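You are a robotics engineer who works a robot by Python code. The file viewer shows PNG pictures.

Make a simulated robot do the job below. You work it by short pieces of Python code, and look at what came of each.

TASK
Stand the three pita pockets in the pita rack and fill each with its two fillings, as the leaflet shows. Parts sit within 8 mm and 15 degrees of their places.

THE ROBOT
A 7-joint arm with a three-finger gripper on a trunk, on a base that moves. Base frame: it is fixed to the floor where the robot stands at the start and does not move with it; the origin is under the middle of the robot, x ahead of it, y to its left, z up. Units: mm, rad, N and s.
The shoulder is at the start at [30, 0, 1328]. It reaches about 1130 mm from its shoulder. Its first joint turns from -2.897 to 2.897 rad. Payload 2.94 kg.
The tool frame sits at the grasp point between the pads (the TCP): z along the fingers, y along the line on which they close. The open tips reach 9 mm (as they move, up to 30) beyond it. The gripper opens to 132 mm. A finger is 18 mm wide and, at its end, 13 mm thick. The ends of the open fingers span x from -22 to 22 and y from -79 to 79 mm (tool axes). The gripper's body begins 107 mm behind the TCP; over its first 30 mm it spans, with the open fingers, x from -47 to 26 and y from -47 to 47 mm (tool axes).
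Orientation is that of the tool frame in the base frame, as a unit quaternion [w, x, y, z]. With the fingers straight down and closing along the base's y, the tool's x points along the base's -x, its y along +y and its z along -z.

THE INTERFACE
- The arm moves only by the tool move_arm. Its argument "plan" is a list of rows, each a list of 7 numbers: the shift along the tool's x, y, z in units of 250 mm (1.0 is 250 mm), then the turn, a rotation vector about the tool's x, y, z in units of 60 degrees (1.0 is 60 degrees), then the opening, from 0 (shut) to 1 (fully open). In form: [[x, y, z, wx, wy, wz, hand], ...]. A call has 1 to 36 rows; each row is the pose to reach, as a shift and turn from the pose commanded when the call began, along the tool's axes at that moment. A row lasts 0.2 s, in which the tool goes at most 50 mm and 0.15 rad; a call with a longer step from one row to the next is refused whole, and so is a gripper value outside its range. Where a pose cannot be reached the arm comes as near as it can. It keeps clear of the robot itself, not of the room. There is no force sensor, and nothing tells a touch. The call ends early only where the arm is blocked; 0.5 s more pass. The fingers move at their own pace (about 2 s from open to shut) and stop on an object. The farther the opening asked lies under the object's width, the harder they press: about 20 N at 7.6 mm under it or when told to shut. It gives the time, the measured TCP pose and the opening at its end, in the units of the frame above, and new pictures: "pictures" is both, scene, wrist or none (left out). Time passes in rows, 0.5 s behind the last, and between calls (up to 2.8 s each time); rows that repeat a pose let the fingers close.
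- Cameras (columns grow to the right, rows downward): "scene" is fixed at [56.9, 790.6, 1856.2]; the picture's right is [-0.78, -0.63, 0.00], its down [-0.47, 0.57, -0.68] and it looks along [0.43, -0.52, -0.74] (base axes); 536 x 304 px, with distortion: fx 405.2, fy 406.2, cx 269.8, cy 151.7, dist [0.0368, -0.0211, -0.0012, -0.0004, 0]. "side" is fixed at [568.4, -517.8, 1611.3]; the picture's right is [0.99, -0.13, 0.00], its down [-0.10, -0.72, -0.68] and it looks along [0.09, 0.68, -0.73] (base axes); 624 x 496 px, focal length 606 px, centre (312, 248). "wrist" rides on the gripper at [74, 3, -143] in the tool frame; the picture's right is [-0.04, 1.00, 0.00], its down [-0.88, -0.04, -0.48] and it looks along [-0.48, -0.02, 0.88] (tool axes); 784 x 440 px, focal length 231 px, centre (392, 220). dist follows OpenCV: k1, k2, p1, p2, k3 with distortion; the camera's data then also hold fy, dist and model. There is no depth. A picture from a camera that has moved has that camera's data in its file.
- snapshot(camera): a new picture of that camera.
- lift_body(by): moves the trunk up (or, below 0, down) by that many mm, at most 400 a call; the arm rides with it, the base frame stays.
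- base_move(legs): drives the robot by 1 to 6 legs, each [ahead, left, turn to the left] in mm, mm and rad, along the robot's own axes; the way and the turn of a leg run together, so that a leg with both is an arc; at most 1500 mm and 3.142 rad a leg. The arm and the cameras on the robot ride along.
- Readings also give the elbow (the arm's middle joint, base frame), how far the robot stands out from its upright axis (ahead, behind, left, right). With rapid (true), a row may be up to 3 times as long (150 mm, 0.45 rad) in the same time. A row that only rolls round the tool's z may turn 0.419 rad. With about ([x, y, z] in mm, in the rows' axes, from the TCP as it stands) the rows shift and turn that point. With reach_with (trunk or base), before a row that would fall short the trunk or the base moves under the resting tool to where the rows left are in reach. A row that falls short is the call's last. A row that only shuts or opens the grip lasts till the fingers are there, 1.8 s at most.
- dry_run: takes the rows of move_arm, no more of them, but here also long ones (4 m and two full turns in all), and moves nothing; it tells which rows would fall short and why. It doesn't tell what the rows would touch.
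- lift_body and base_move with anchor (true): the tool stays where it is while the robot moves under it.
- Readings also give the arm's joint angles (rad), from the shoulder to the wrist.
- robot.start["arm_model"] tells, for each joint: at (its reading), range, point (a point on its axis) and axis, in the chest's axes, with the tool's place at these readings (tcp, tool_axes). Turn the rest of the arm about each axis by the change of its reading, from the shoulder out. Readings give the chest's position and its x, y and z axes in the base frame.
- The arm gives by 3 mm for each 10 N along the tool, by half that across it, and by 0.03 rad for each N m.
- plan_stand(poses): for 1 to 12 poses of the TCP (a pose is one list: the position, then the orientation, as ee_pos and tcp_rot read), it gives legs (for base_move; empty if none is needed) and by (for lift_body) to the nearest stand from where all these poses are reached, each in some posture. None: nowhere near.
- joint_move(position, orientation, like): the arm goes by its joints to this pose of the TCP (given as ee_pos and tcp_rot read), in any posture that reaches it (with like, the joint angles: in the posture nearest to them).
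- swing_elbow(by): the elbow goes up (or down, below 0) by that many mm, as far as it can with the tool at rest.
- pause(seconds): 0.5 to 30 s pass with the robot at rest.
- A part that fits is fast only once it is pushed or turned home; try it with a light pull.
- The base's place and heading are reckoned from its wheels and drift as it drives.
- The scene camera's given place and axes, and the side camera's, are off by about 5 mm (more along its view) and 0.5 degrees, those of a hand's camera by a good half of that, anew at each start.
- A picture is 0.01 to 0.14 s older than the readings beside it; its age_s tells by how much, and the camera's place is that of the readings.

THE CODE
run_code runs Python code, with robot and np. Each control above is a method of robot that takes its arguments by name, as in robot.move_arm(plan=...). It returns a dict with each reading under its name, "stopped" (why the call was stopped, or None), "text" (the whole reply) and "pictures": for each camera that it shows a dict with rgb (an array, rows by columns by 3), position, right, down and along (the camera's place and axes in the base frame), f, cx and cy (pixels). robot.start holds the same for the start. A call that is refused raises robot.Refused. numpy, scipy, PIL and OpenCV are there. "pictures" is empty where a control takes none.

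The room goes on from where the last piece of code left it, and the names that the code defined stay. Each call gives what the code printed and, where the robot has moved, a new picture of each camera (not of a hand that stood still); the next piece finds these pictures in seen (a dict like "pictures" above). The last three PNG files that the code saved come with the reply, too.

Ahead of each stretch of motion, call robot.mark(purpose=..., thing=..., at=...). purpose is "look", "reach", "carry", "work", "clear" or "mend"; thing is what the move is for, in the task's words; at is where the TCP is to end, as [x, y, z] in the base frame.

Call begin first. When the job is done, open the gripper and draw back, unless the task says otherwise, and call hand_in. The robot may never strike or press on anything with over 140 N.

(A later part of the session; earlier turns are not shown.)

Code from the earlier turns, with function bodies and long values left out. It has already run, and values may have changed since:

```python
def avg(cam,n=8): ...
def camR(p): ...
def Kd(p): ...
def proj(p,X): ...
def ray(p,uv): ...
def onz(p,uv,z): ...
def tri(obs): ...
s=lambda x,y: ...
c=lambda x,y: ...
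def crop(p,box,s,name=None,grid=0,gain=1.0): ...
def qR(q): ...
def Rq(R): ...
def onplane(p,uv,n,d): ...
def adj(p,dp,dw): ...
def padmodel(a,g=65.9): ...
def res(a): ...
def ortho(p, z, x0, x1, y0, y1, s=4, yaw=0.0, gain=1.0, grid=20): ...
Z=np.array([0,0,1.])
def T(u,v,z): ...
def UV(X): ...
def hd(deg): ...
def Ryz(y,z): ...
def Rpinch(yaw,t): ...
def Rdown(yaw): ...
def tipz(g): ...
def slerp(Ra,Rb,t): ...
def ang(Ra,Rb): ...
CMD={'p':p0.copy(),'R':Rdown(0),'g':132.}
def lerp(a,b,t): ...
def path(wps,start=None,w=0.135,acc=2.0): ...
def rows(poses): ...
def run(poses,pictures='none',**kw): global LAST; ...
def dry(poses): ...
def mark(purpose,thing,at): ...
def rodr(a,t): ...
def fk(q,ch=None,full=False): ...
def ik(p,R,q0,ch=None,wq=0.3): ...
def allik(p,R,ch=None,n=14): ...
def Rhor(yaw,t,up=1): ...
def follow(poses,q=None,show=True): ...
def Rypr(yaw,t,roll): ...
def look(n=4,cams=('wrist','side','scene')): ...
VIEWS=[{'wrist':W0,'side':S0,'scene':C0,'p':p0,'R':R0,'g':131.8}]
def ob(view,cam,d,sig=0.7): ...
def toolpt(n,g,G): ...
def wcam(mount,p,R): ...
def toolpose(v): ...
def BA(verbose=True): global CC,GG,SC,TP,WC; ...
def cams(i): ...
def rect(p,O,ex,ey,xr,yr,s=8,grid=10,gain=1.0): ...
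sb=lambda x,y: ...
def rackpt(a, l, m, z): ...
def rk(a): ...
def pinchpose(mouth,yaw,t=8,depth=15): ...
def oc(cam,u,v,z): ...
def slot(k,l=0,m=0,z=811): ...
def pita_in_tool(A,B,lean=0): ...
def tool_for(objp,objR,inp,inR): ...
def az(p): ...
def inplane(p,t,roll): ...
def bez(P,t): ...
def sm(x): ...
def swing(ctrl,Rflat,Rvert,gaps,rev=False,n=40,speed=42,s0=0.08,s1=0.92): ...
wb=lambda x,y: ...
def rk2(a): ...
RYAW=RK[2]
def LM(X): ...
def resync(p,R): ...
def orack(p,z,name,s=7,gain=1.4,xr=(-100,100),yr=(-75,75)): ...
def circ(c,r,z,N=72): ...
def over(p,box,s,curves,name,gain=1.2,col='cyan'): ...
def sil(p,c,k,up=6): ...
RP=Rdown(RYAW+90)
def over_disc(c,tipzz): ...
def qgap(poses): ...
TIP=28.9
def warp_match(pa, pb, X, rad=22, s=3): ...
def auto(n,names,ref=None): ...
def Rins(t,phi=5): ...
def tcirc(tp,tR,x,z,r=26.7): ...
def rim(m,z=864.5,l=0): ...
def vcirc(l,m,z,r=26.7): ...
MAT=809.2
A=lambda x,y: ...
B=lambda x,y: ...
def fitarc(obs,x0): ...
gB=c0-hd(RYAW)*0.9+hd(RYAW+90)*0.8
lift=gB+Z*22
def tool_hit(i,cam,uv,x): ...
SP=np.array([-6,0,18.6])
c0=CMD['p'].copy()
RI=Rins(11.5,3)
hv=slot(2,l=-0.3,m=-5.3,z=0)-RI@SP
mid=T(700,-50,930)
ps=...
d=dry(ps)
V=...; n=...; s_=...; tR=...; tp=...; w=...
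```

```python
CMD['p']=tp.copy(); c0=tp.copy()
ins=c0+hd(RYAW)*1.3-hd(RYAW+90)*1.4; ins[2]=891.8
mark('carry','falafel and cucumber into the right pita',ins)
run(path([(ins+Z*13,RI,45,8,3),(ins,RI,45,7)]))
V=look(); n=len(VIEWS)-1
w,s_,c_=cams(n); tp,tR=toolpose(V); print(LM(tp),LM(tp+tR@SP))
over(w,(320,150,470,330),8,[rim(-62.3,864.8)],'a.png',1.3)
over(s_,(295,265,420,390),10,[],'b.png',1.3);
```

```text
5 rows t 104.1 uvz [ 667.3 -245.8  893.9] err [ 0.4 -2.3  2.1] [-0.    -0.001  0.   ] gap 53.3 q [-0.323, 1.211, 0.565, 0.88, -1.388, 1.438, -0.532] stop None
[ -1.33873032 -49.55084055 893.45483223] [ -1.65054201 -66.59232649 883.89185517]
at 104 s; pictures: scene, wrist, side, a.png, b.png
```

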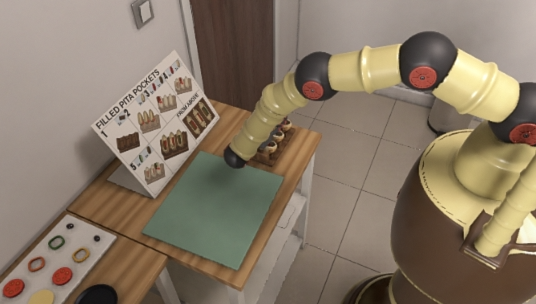

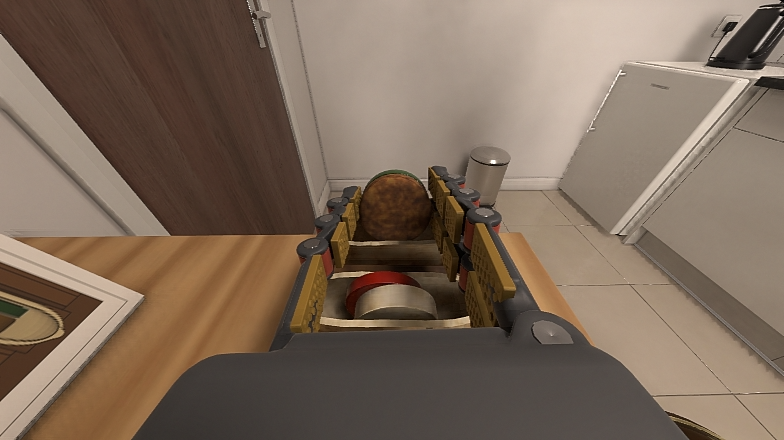

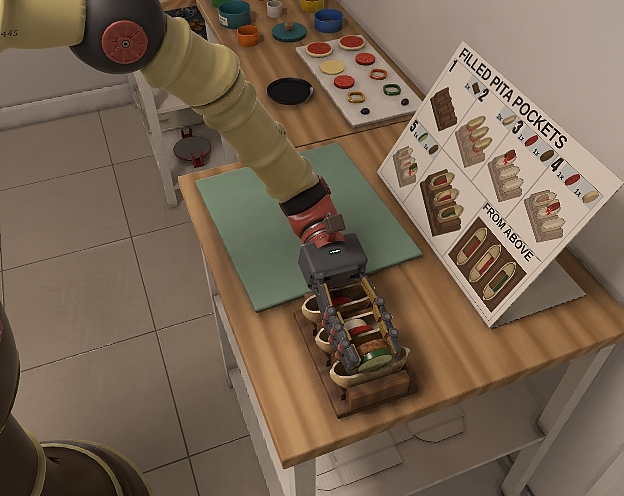

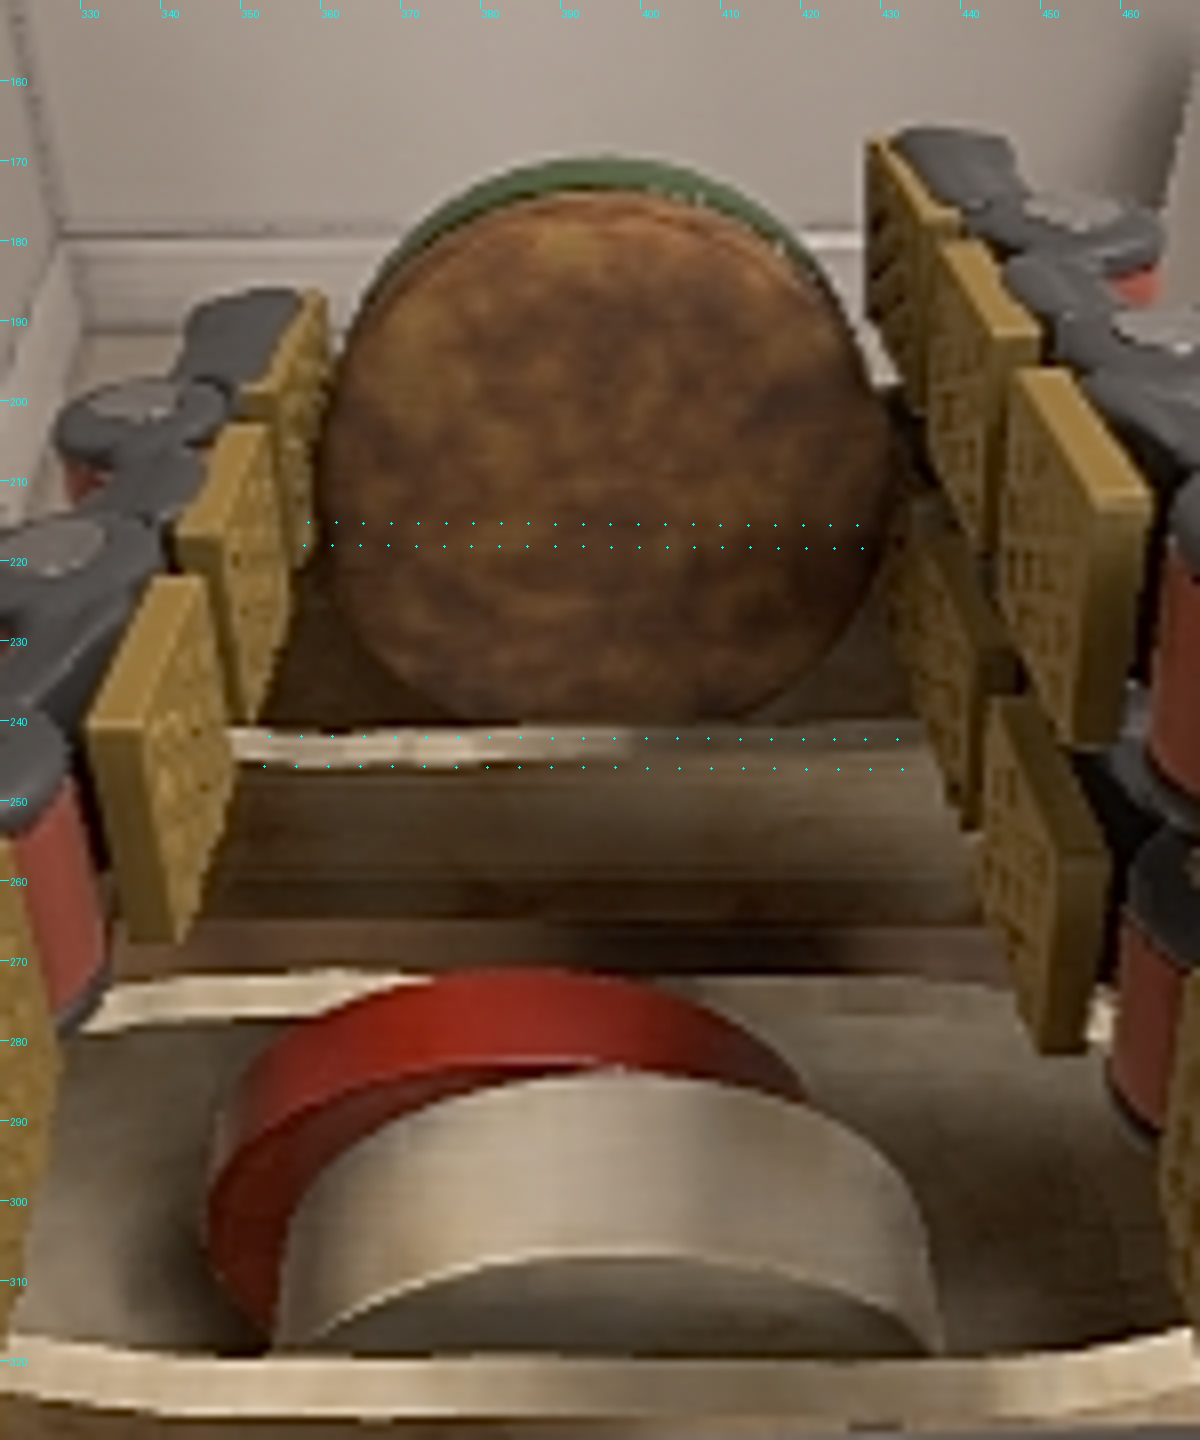

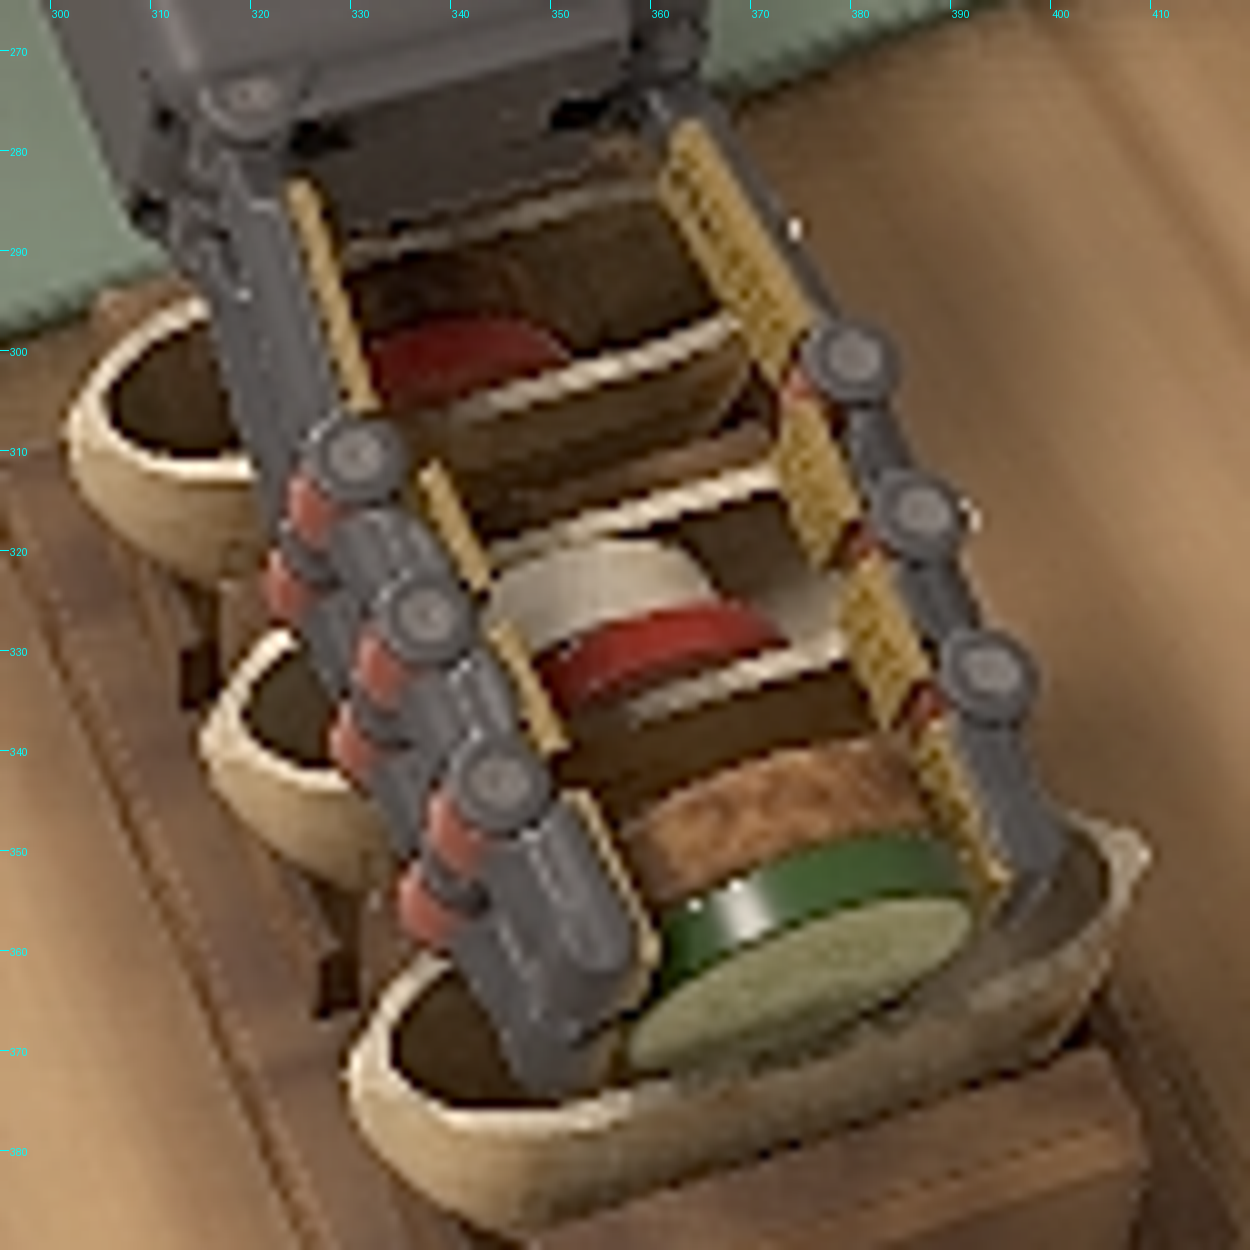

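```python
mark('clear','falafel and cucumber',ins)
run([(ins,RI,62)])
V=look(); n=len(VIEWS)-1
crop(V['wrist'],(320,180,470,330),8,'a.png',10,1.3)
crop(V['side'],(320,305,420,390),12,'b.png',10,1.3);
```

```text
1 rows t 105.0 uvz [ 667.6 -245.5  893.9] err [ 0.6 -1.9  2.1] [-0.002  0.002 -0.   ] gap 62.2 q [-0.323, 1.215, 0.564, 0.876, -1.388, 1.44, -0.536] stop None
at 105 s; pictures: scene, wrist, side, a.png, b.png
```

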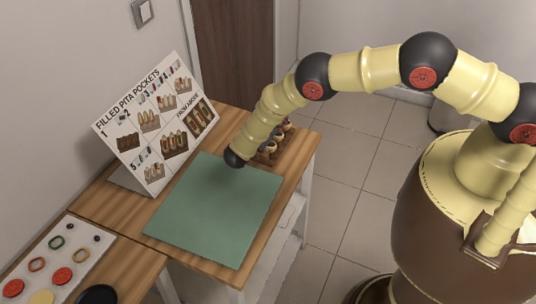

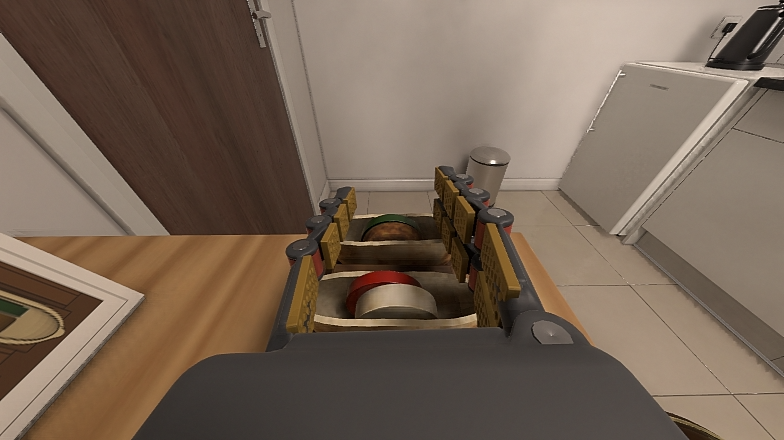

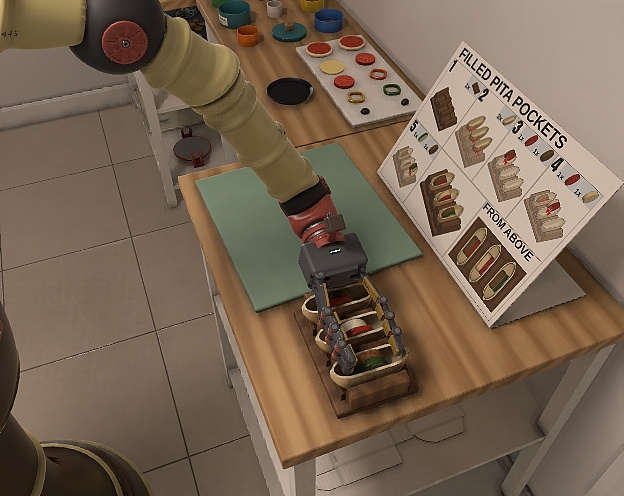

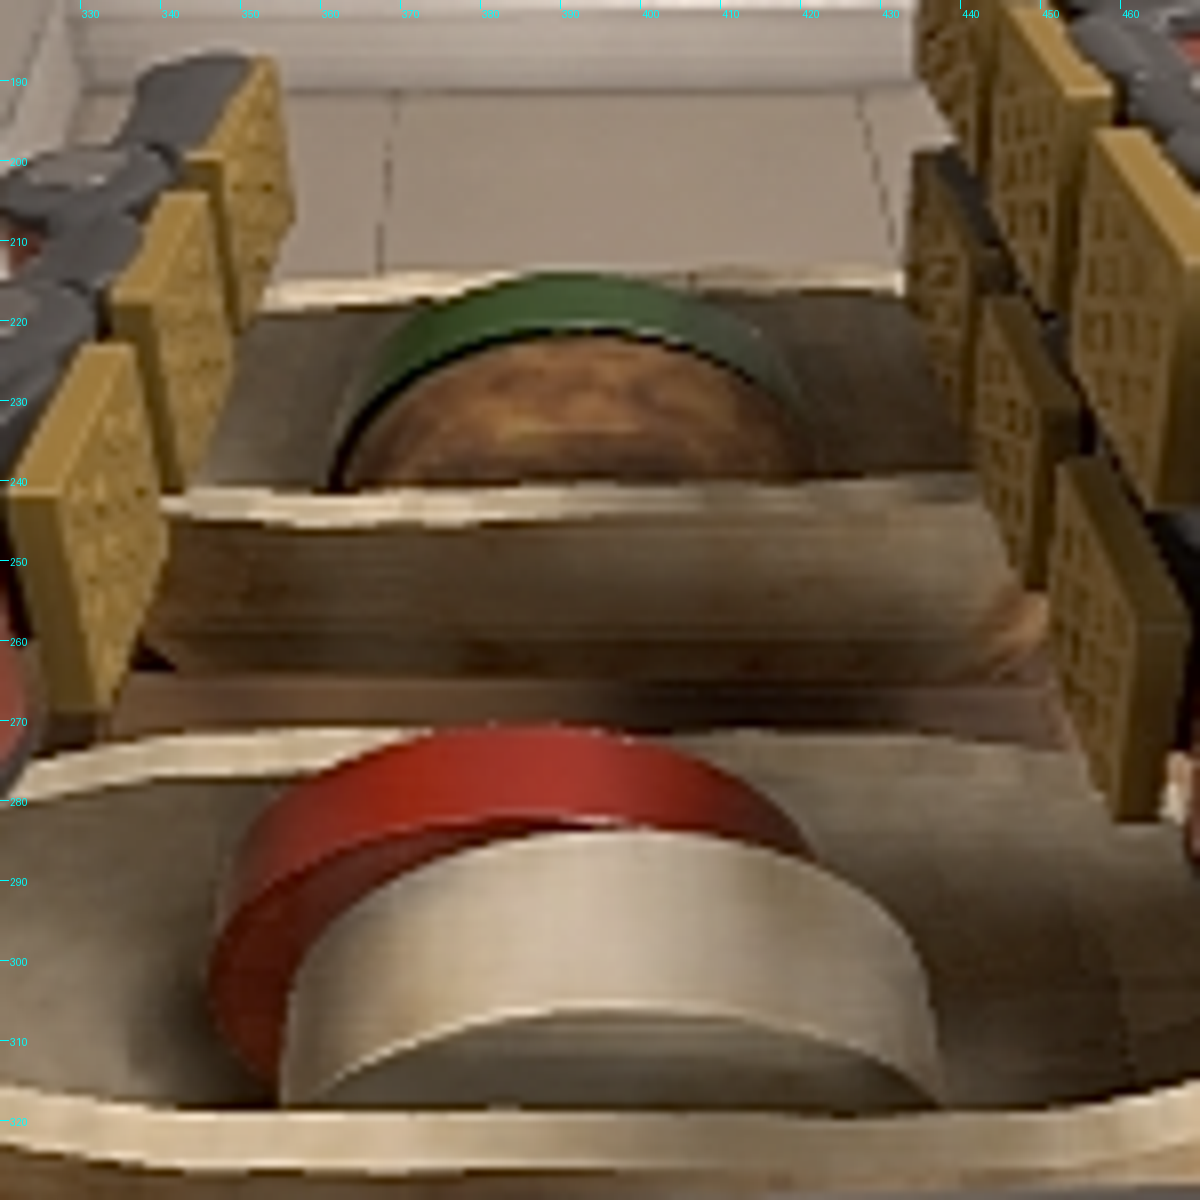

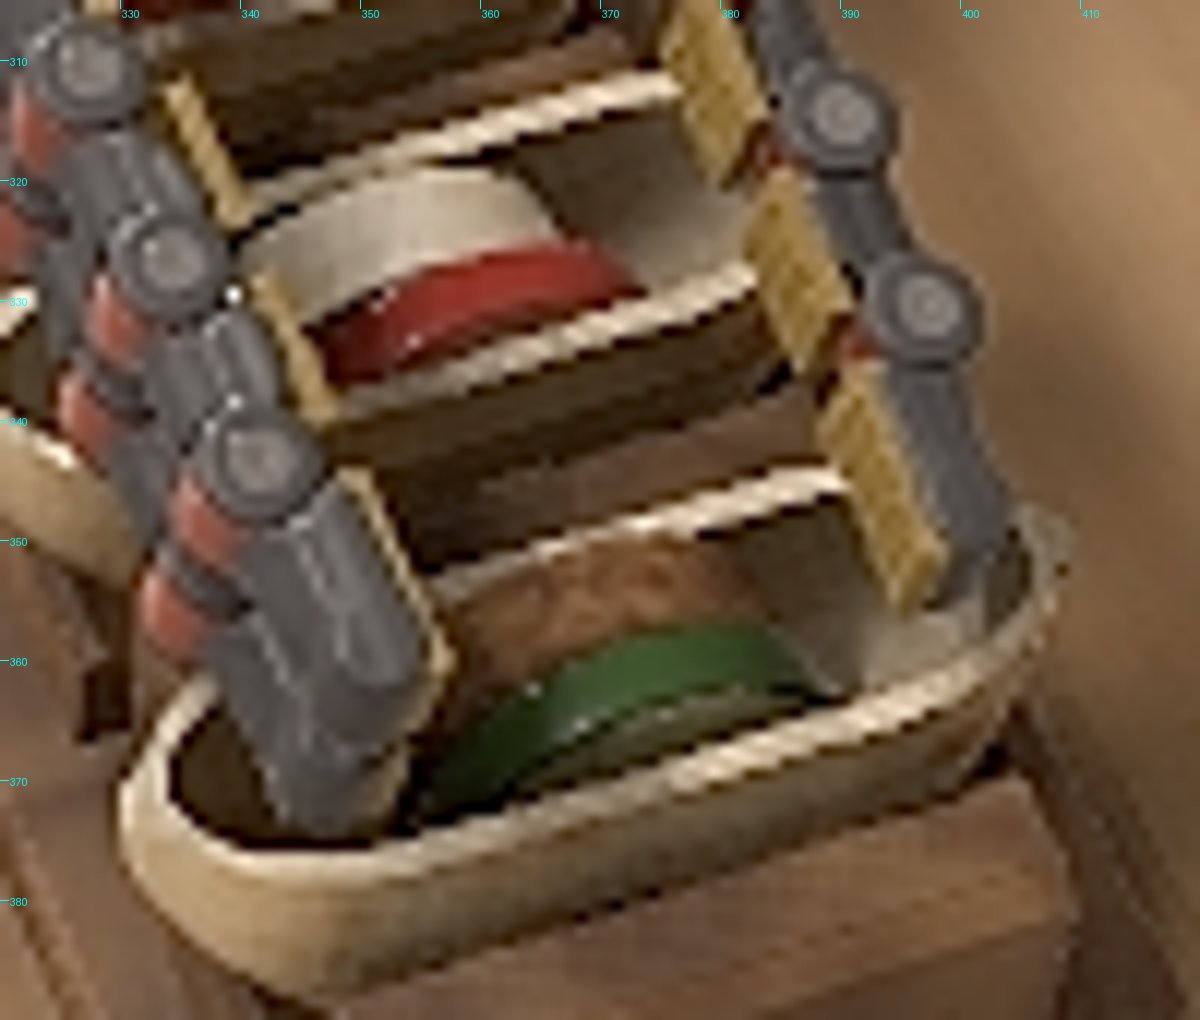

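```python
c0=CMD['p'].copy(); RE=Rins(60,0); pe=slot(1,l=0,m=12,z=1000)
ps=qgap(path([(c0+Z*32+hd(RYAW+90)*4,RI,62,20,18),(pe,RE,132,35)],w=0.135))
d=dry(ps)
if 'every row' in d['text']:
    mark('clear','pita rack',pe)
    run(ps); V=look(8); n=len(VIEWS)-1
    w,s_,c_=cams(n)
    orack(w,850,'a.png',gain=1.3,xr=(-110,110))
    crop(V['wrist'],(310,110,480,320),7,'b.png',10,1.4)
    crop(V['side'],(285,270,425,425),8,'c.png',10,1.2)
```

```text
every row is in reach
10 rows t 107.5 uvz [ 672.6 -185.8 1001.7] err [ 1.4 -2.2  1.7] [-0.001 -0.004  0.   ] gap 131.8 q [-0.218, 0.634, 0.543, 1.292, -0.754, 0.819, -1.004] stop None
at 107 s; pictures: scene, wrist, side, a.png, b.png, c.png
```

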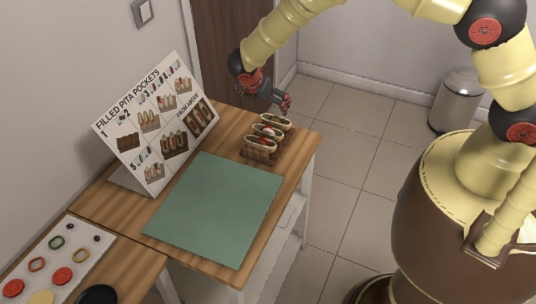

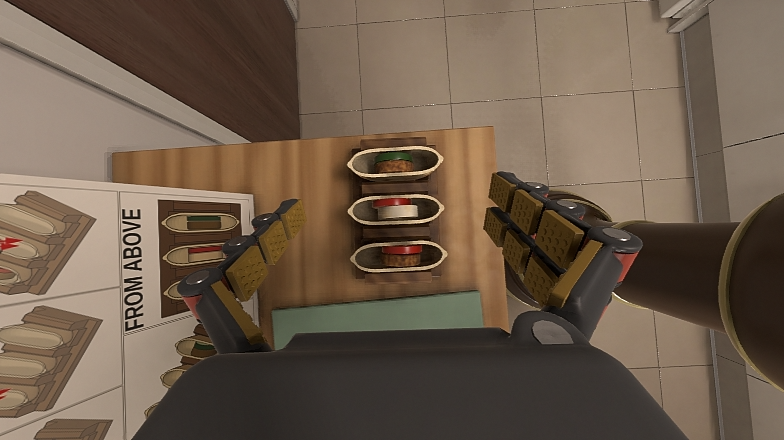

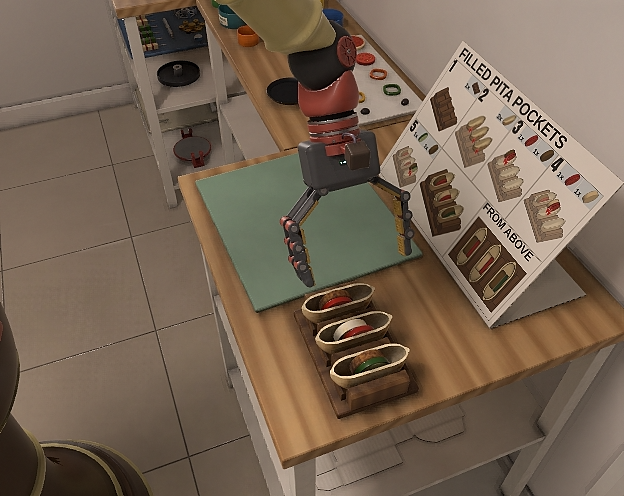

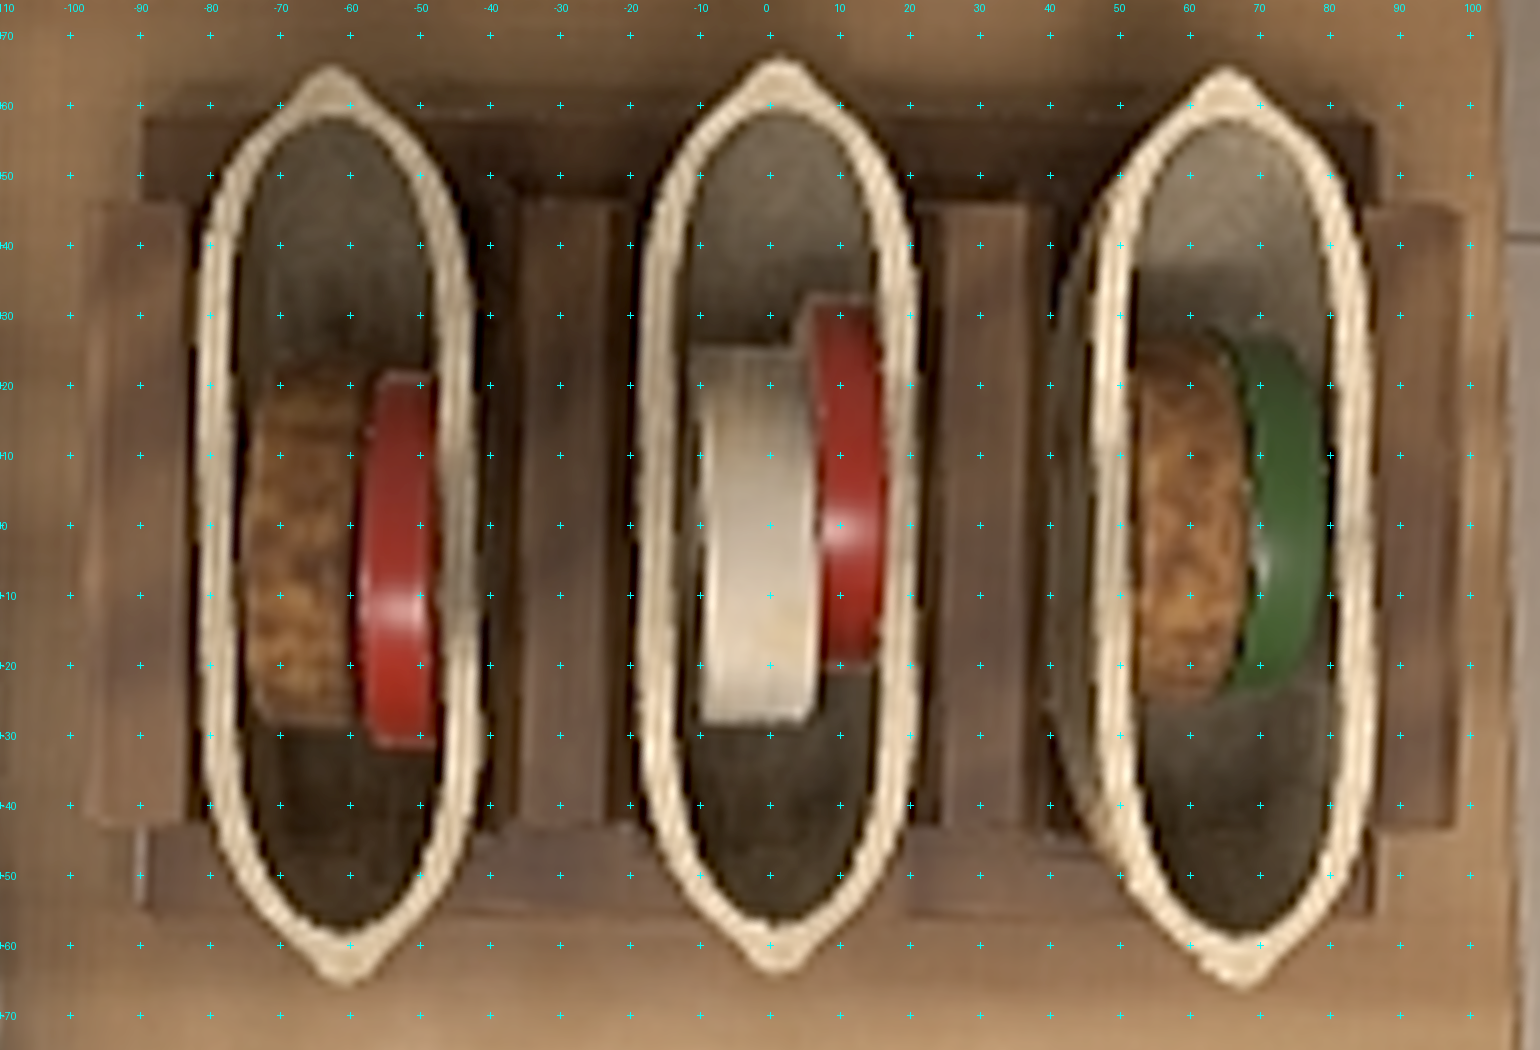

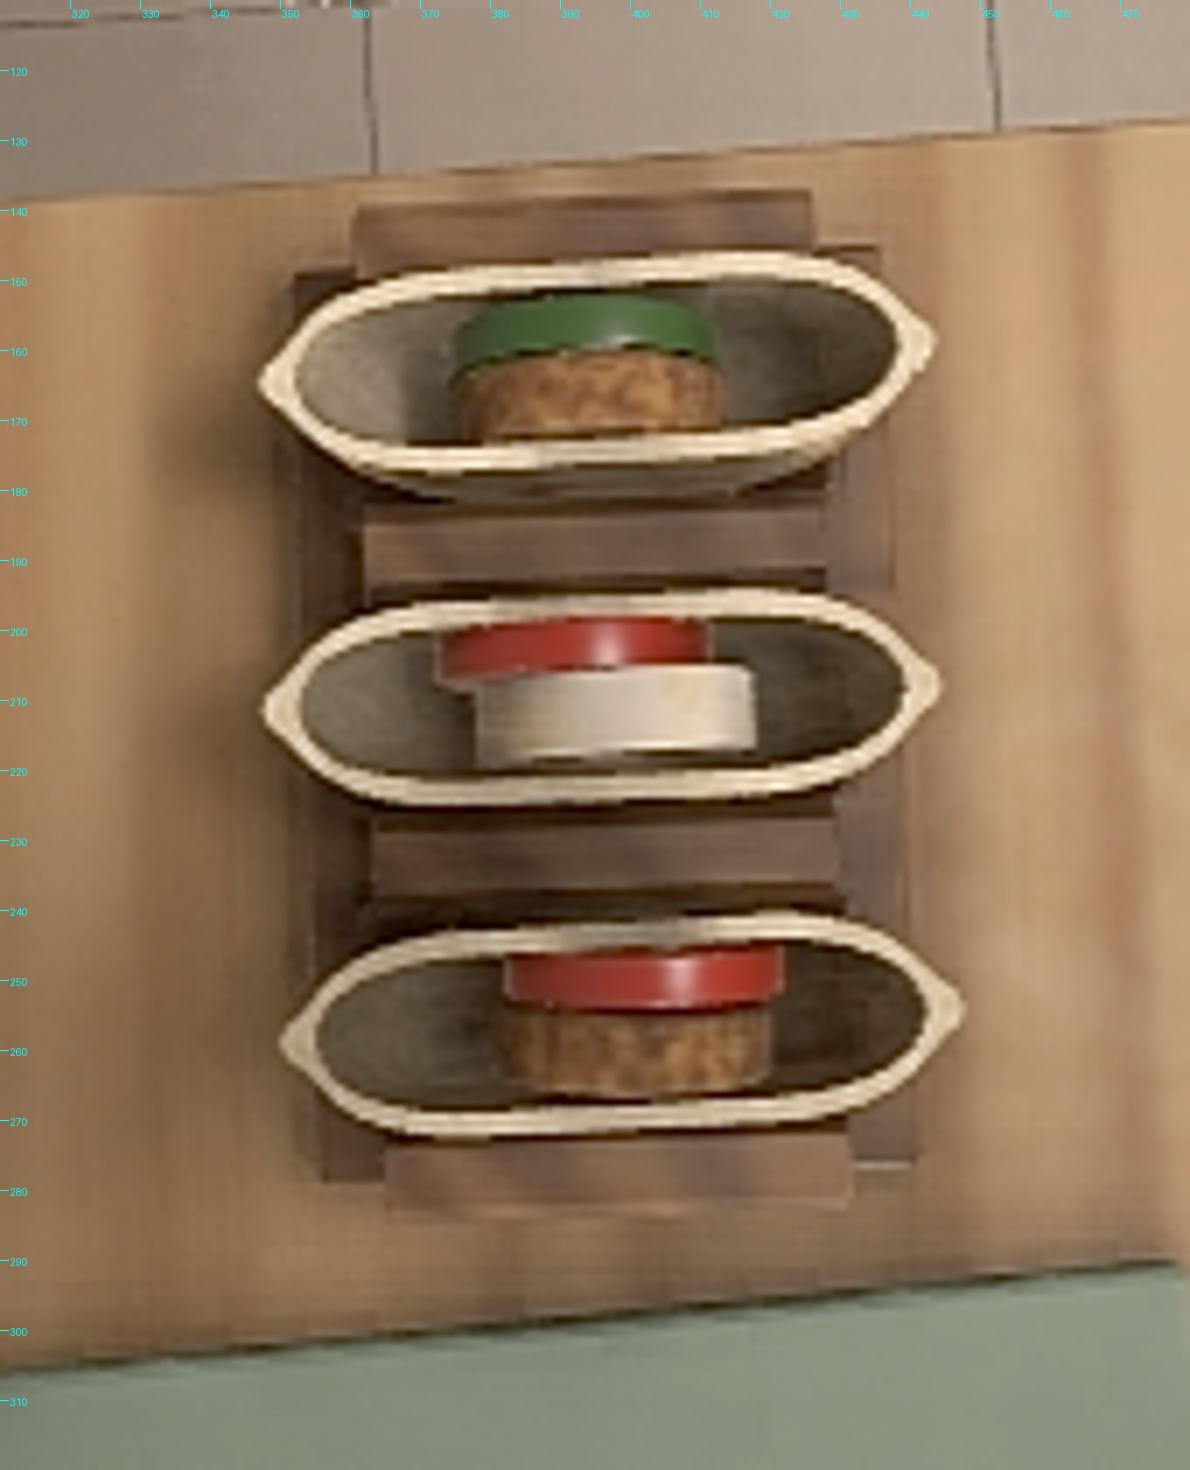

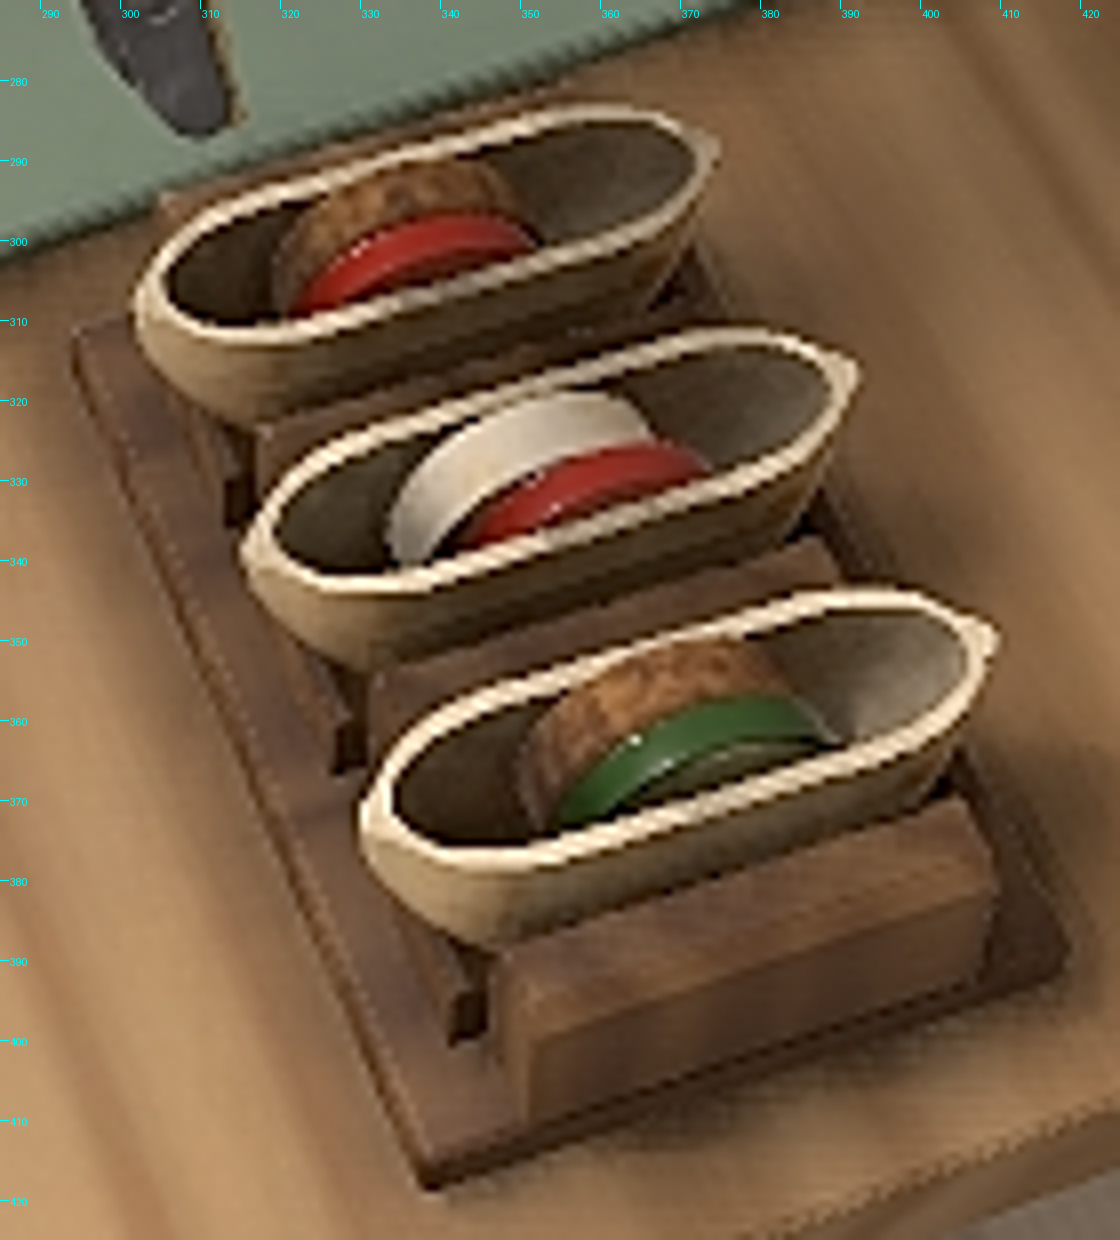

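Request:
hand_in()

```text
Handed in.
```

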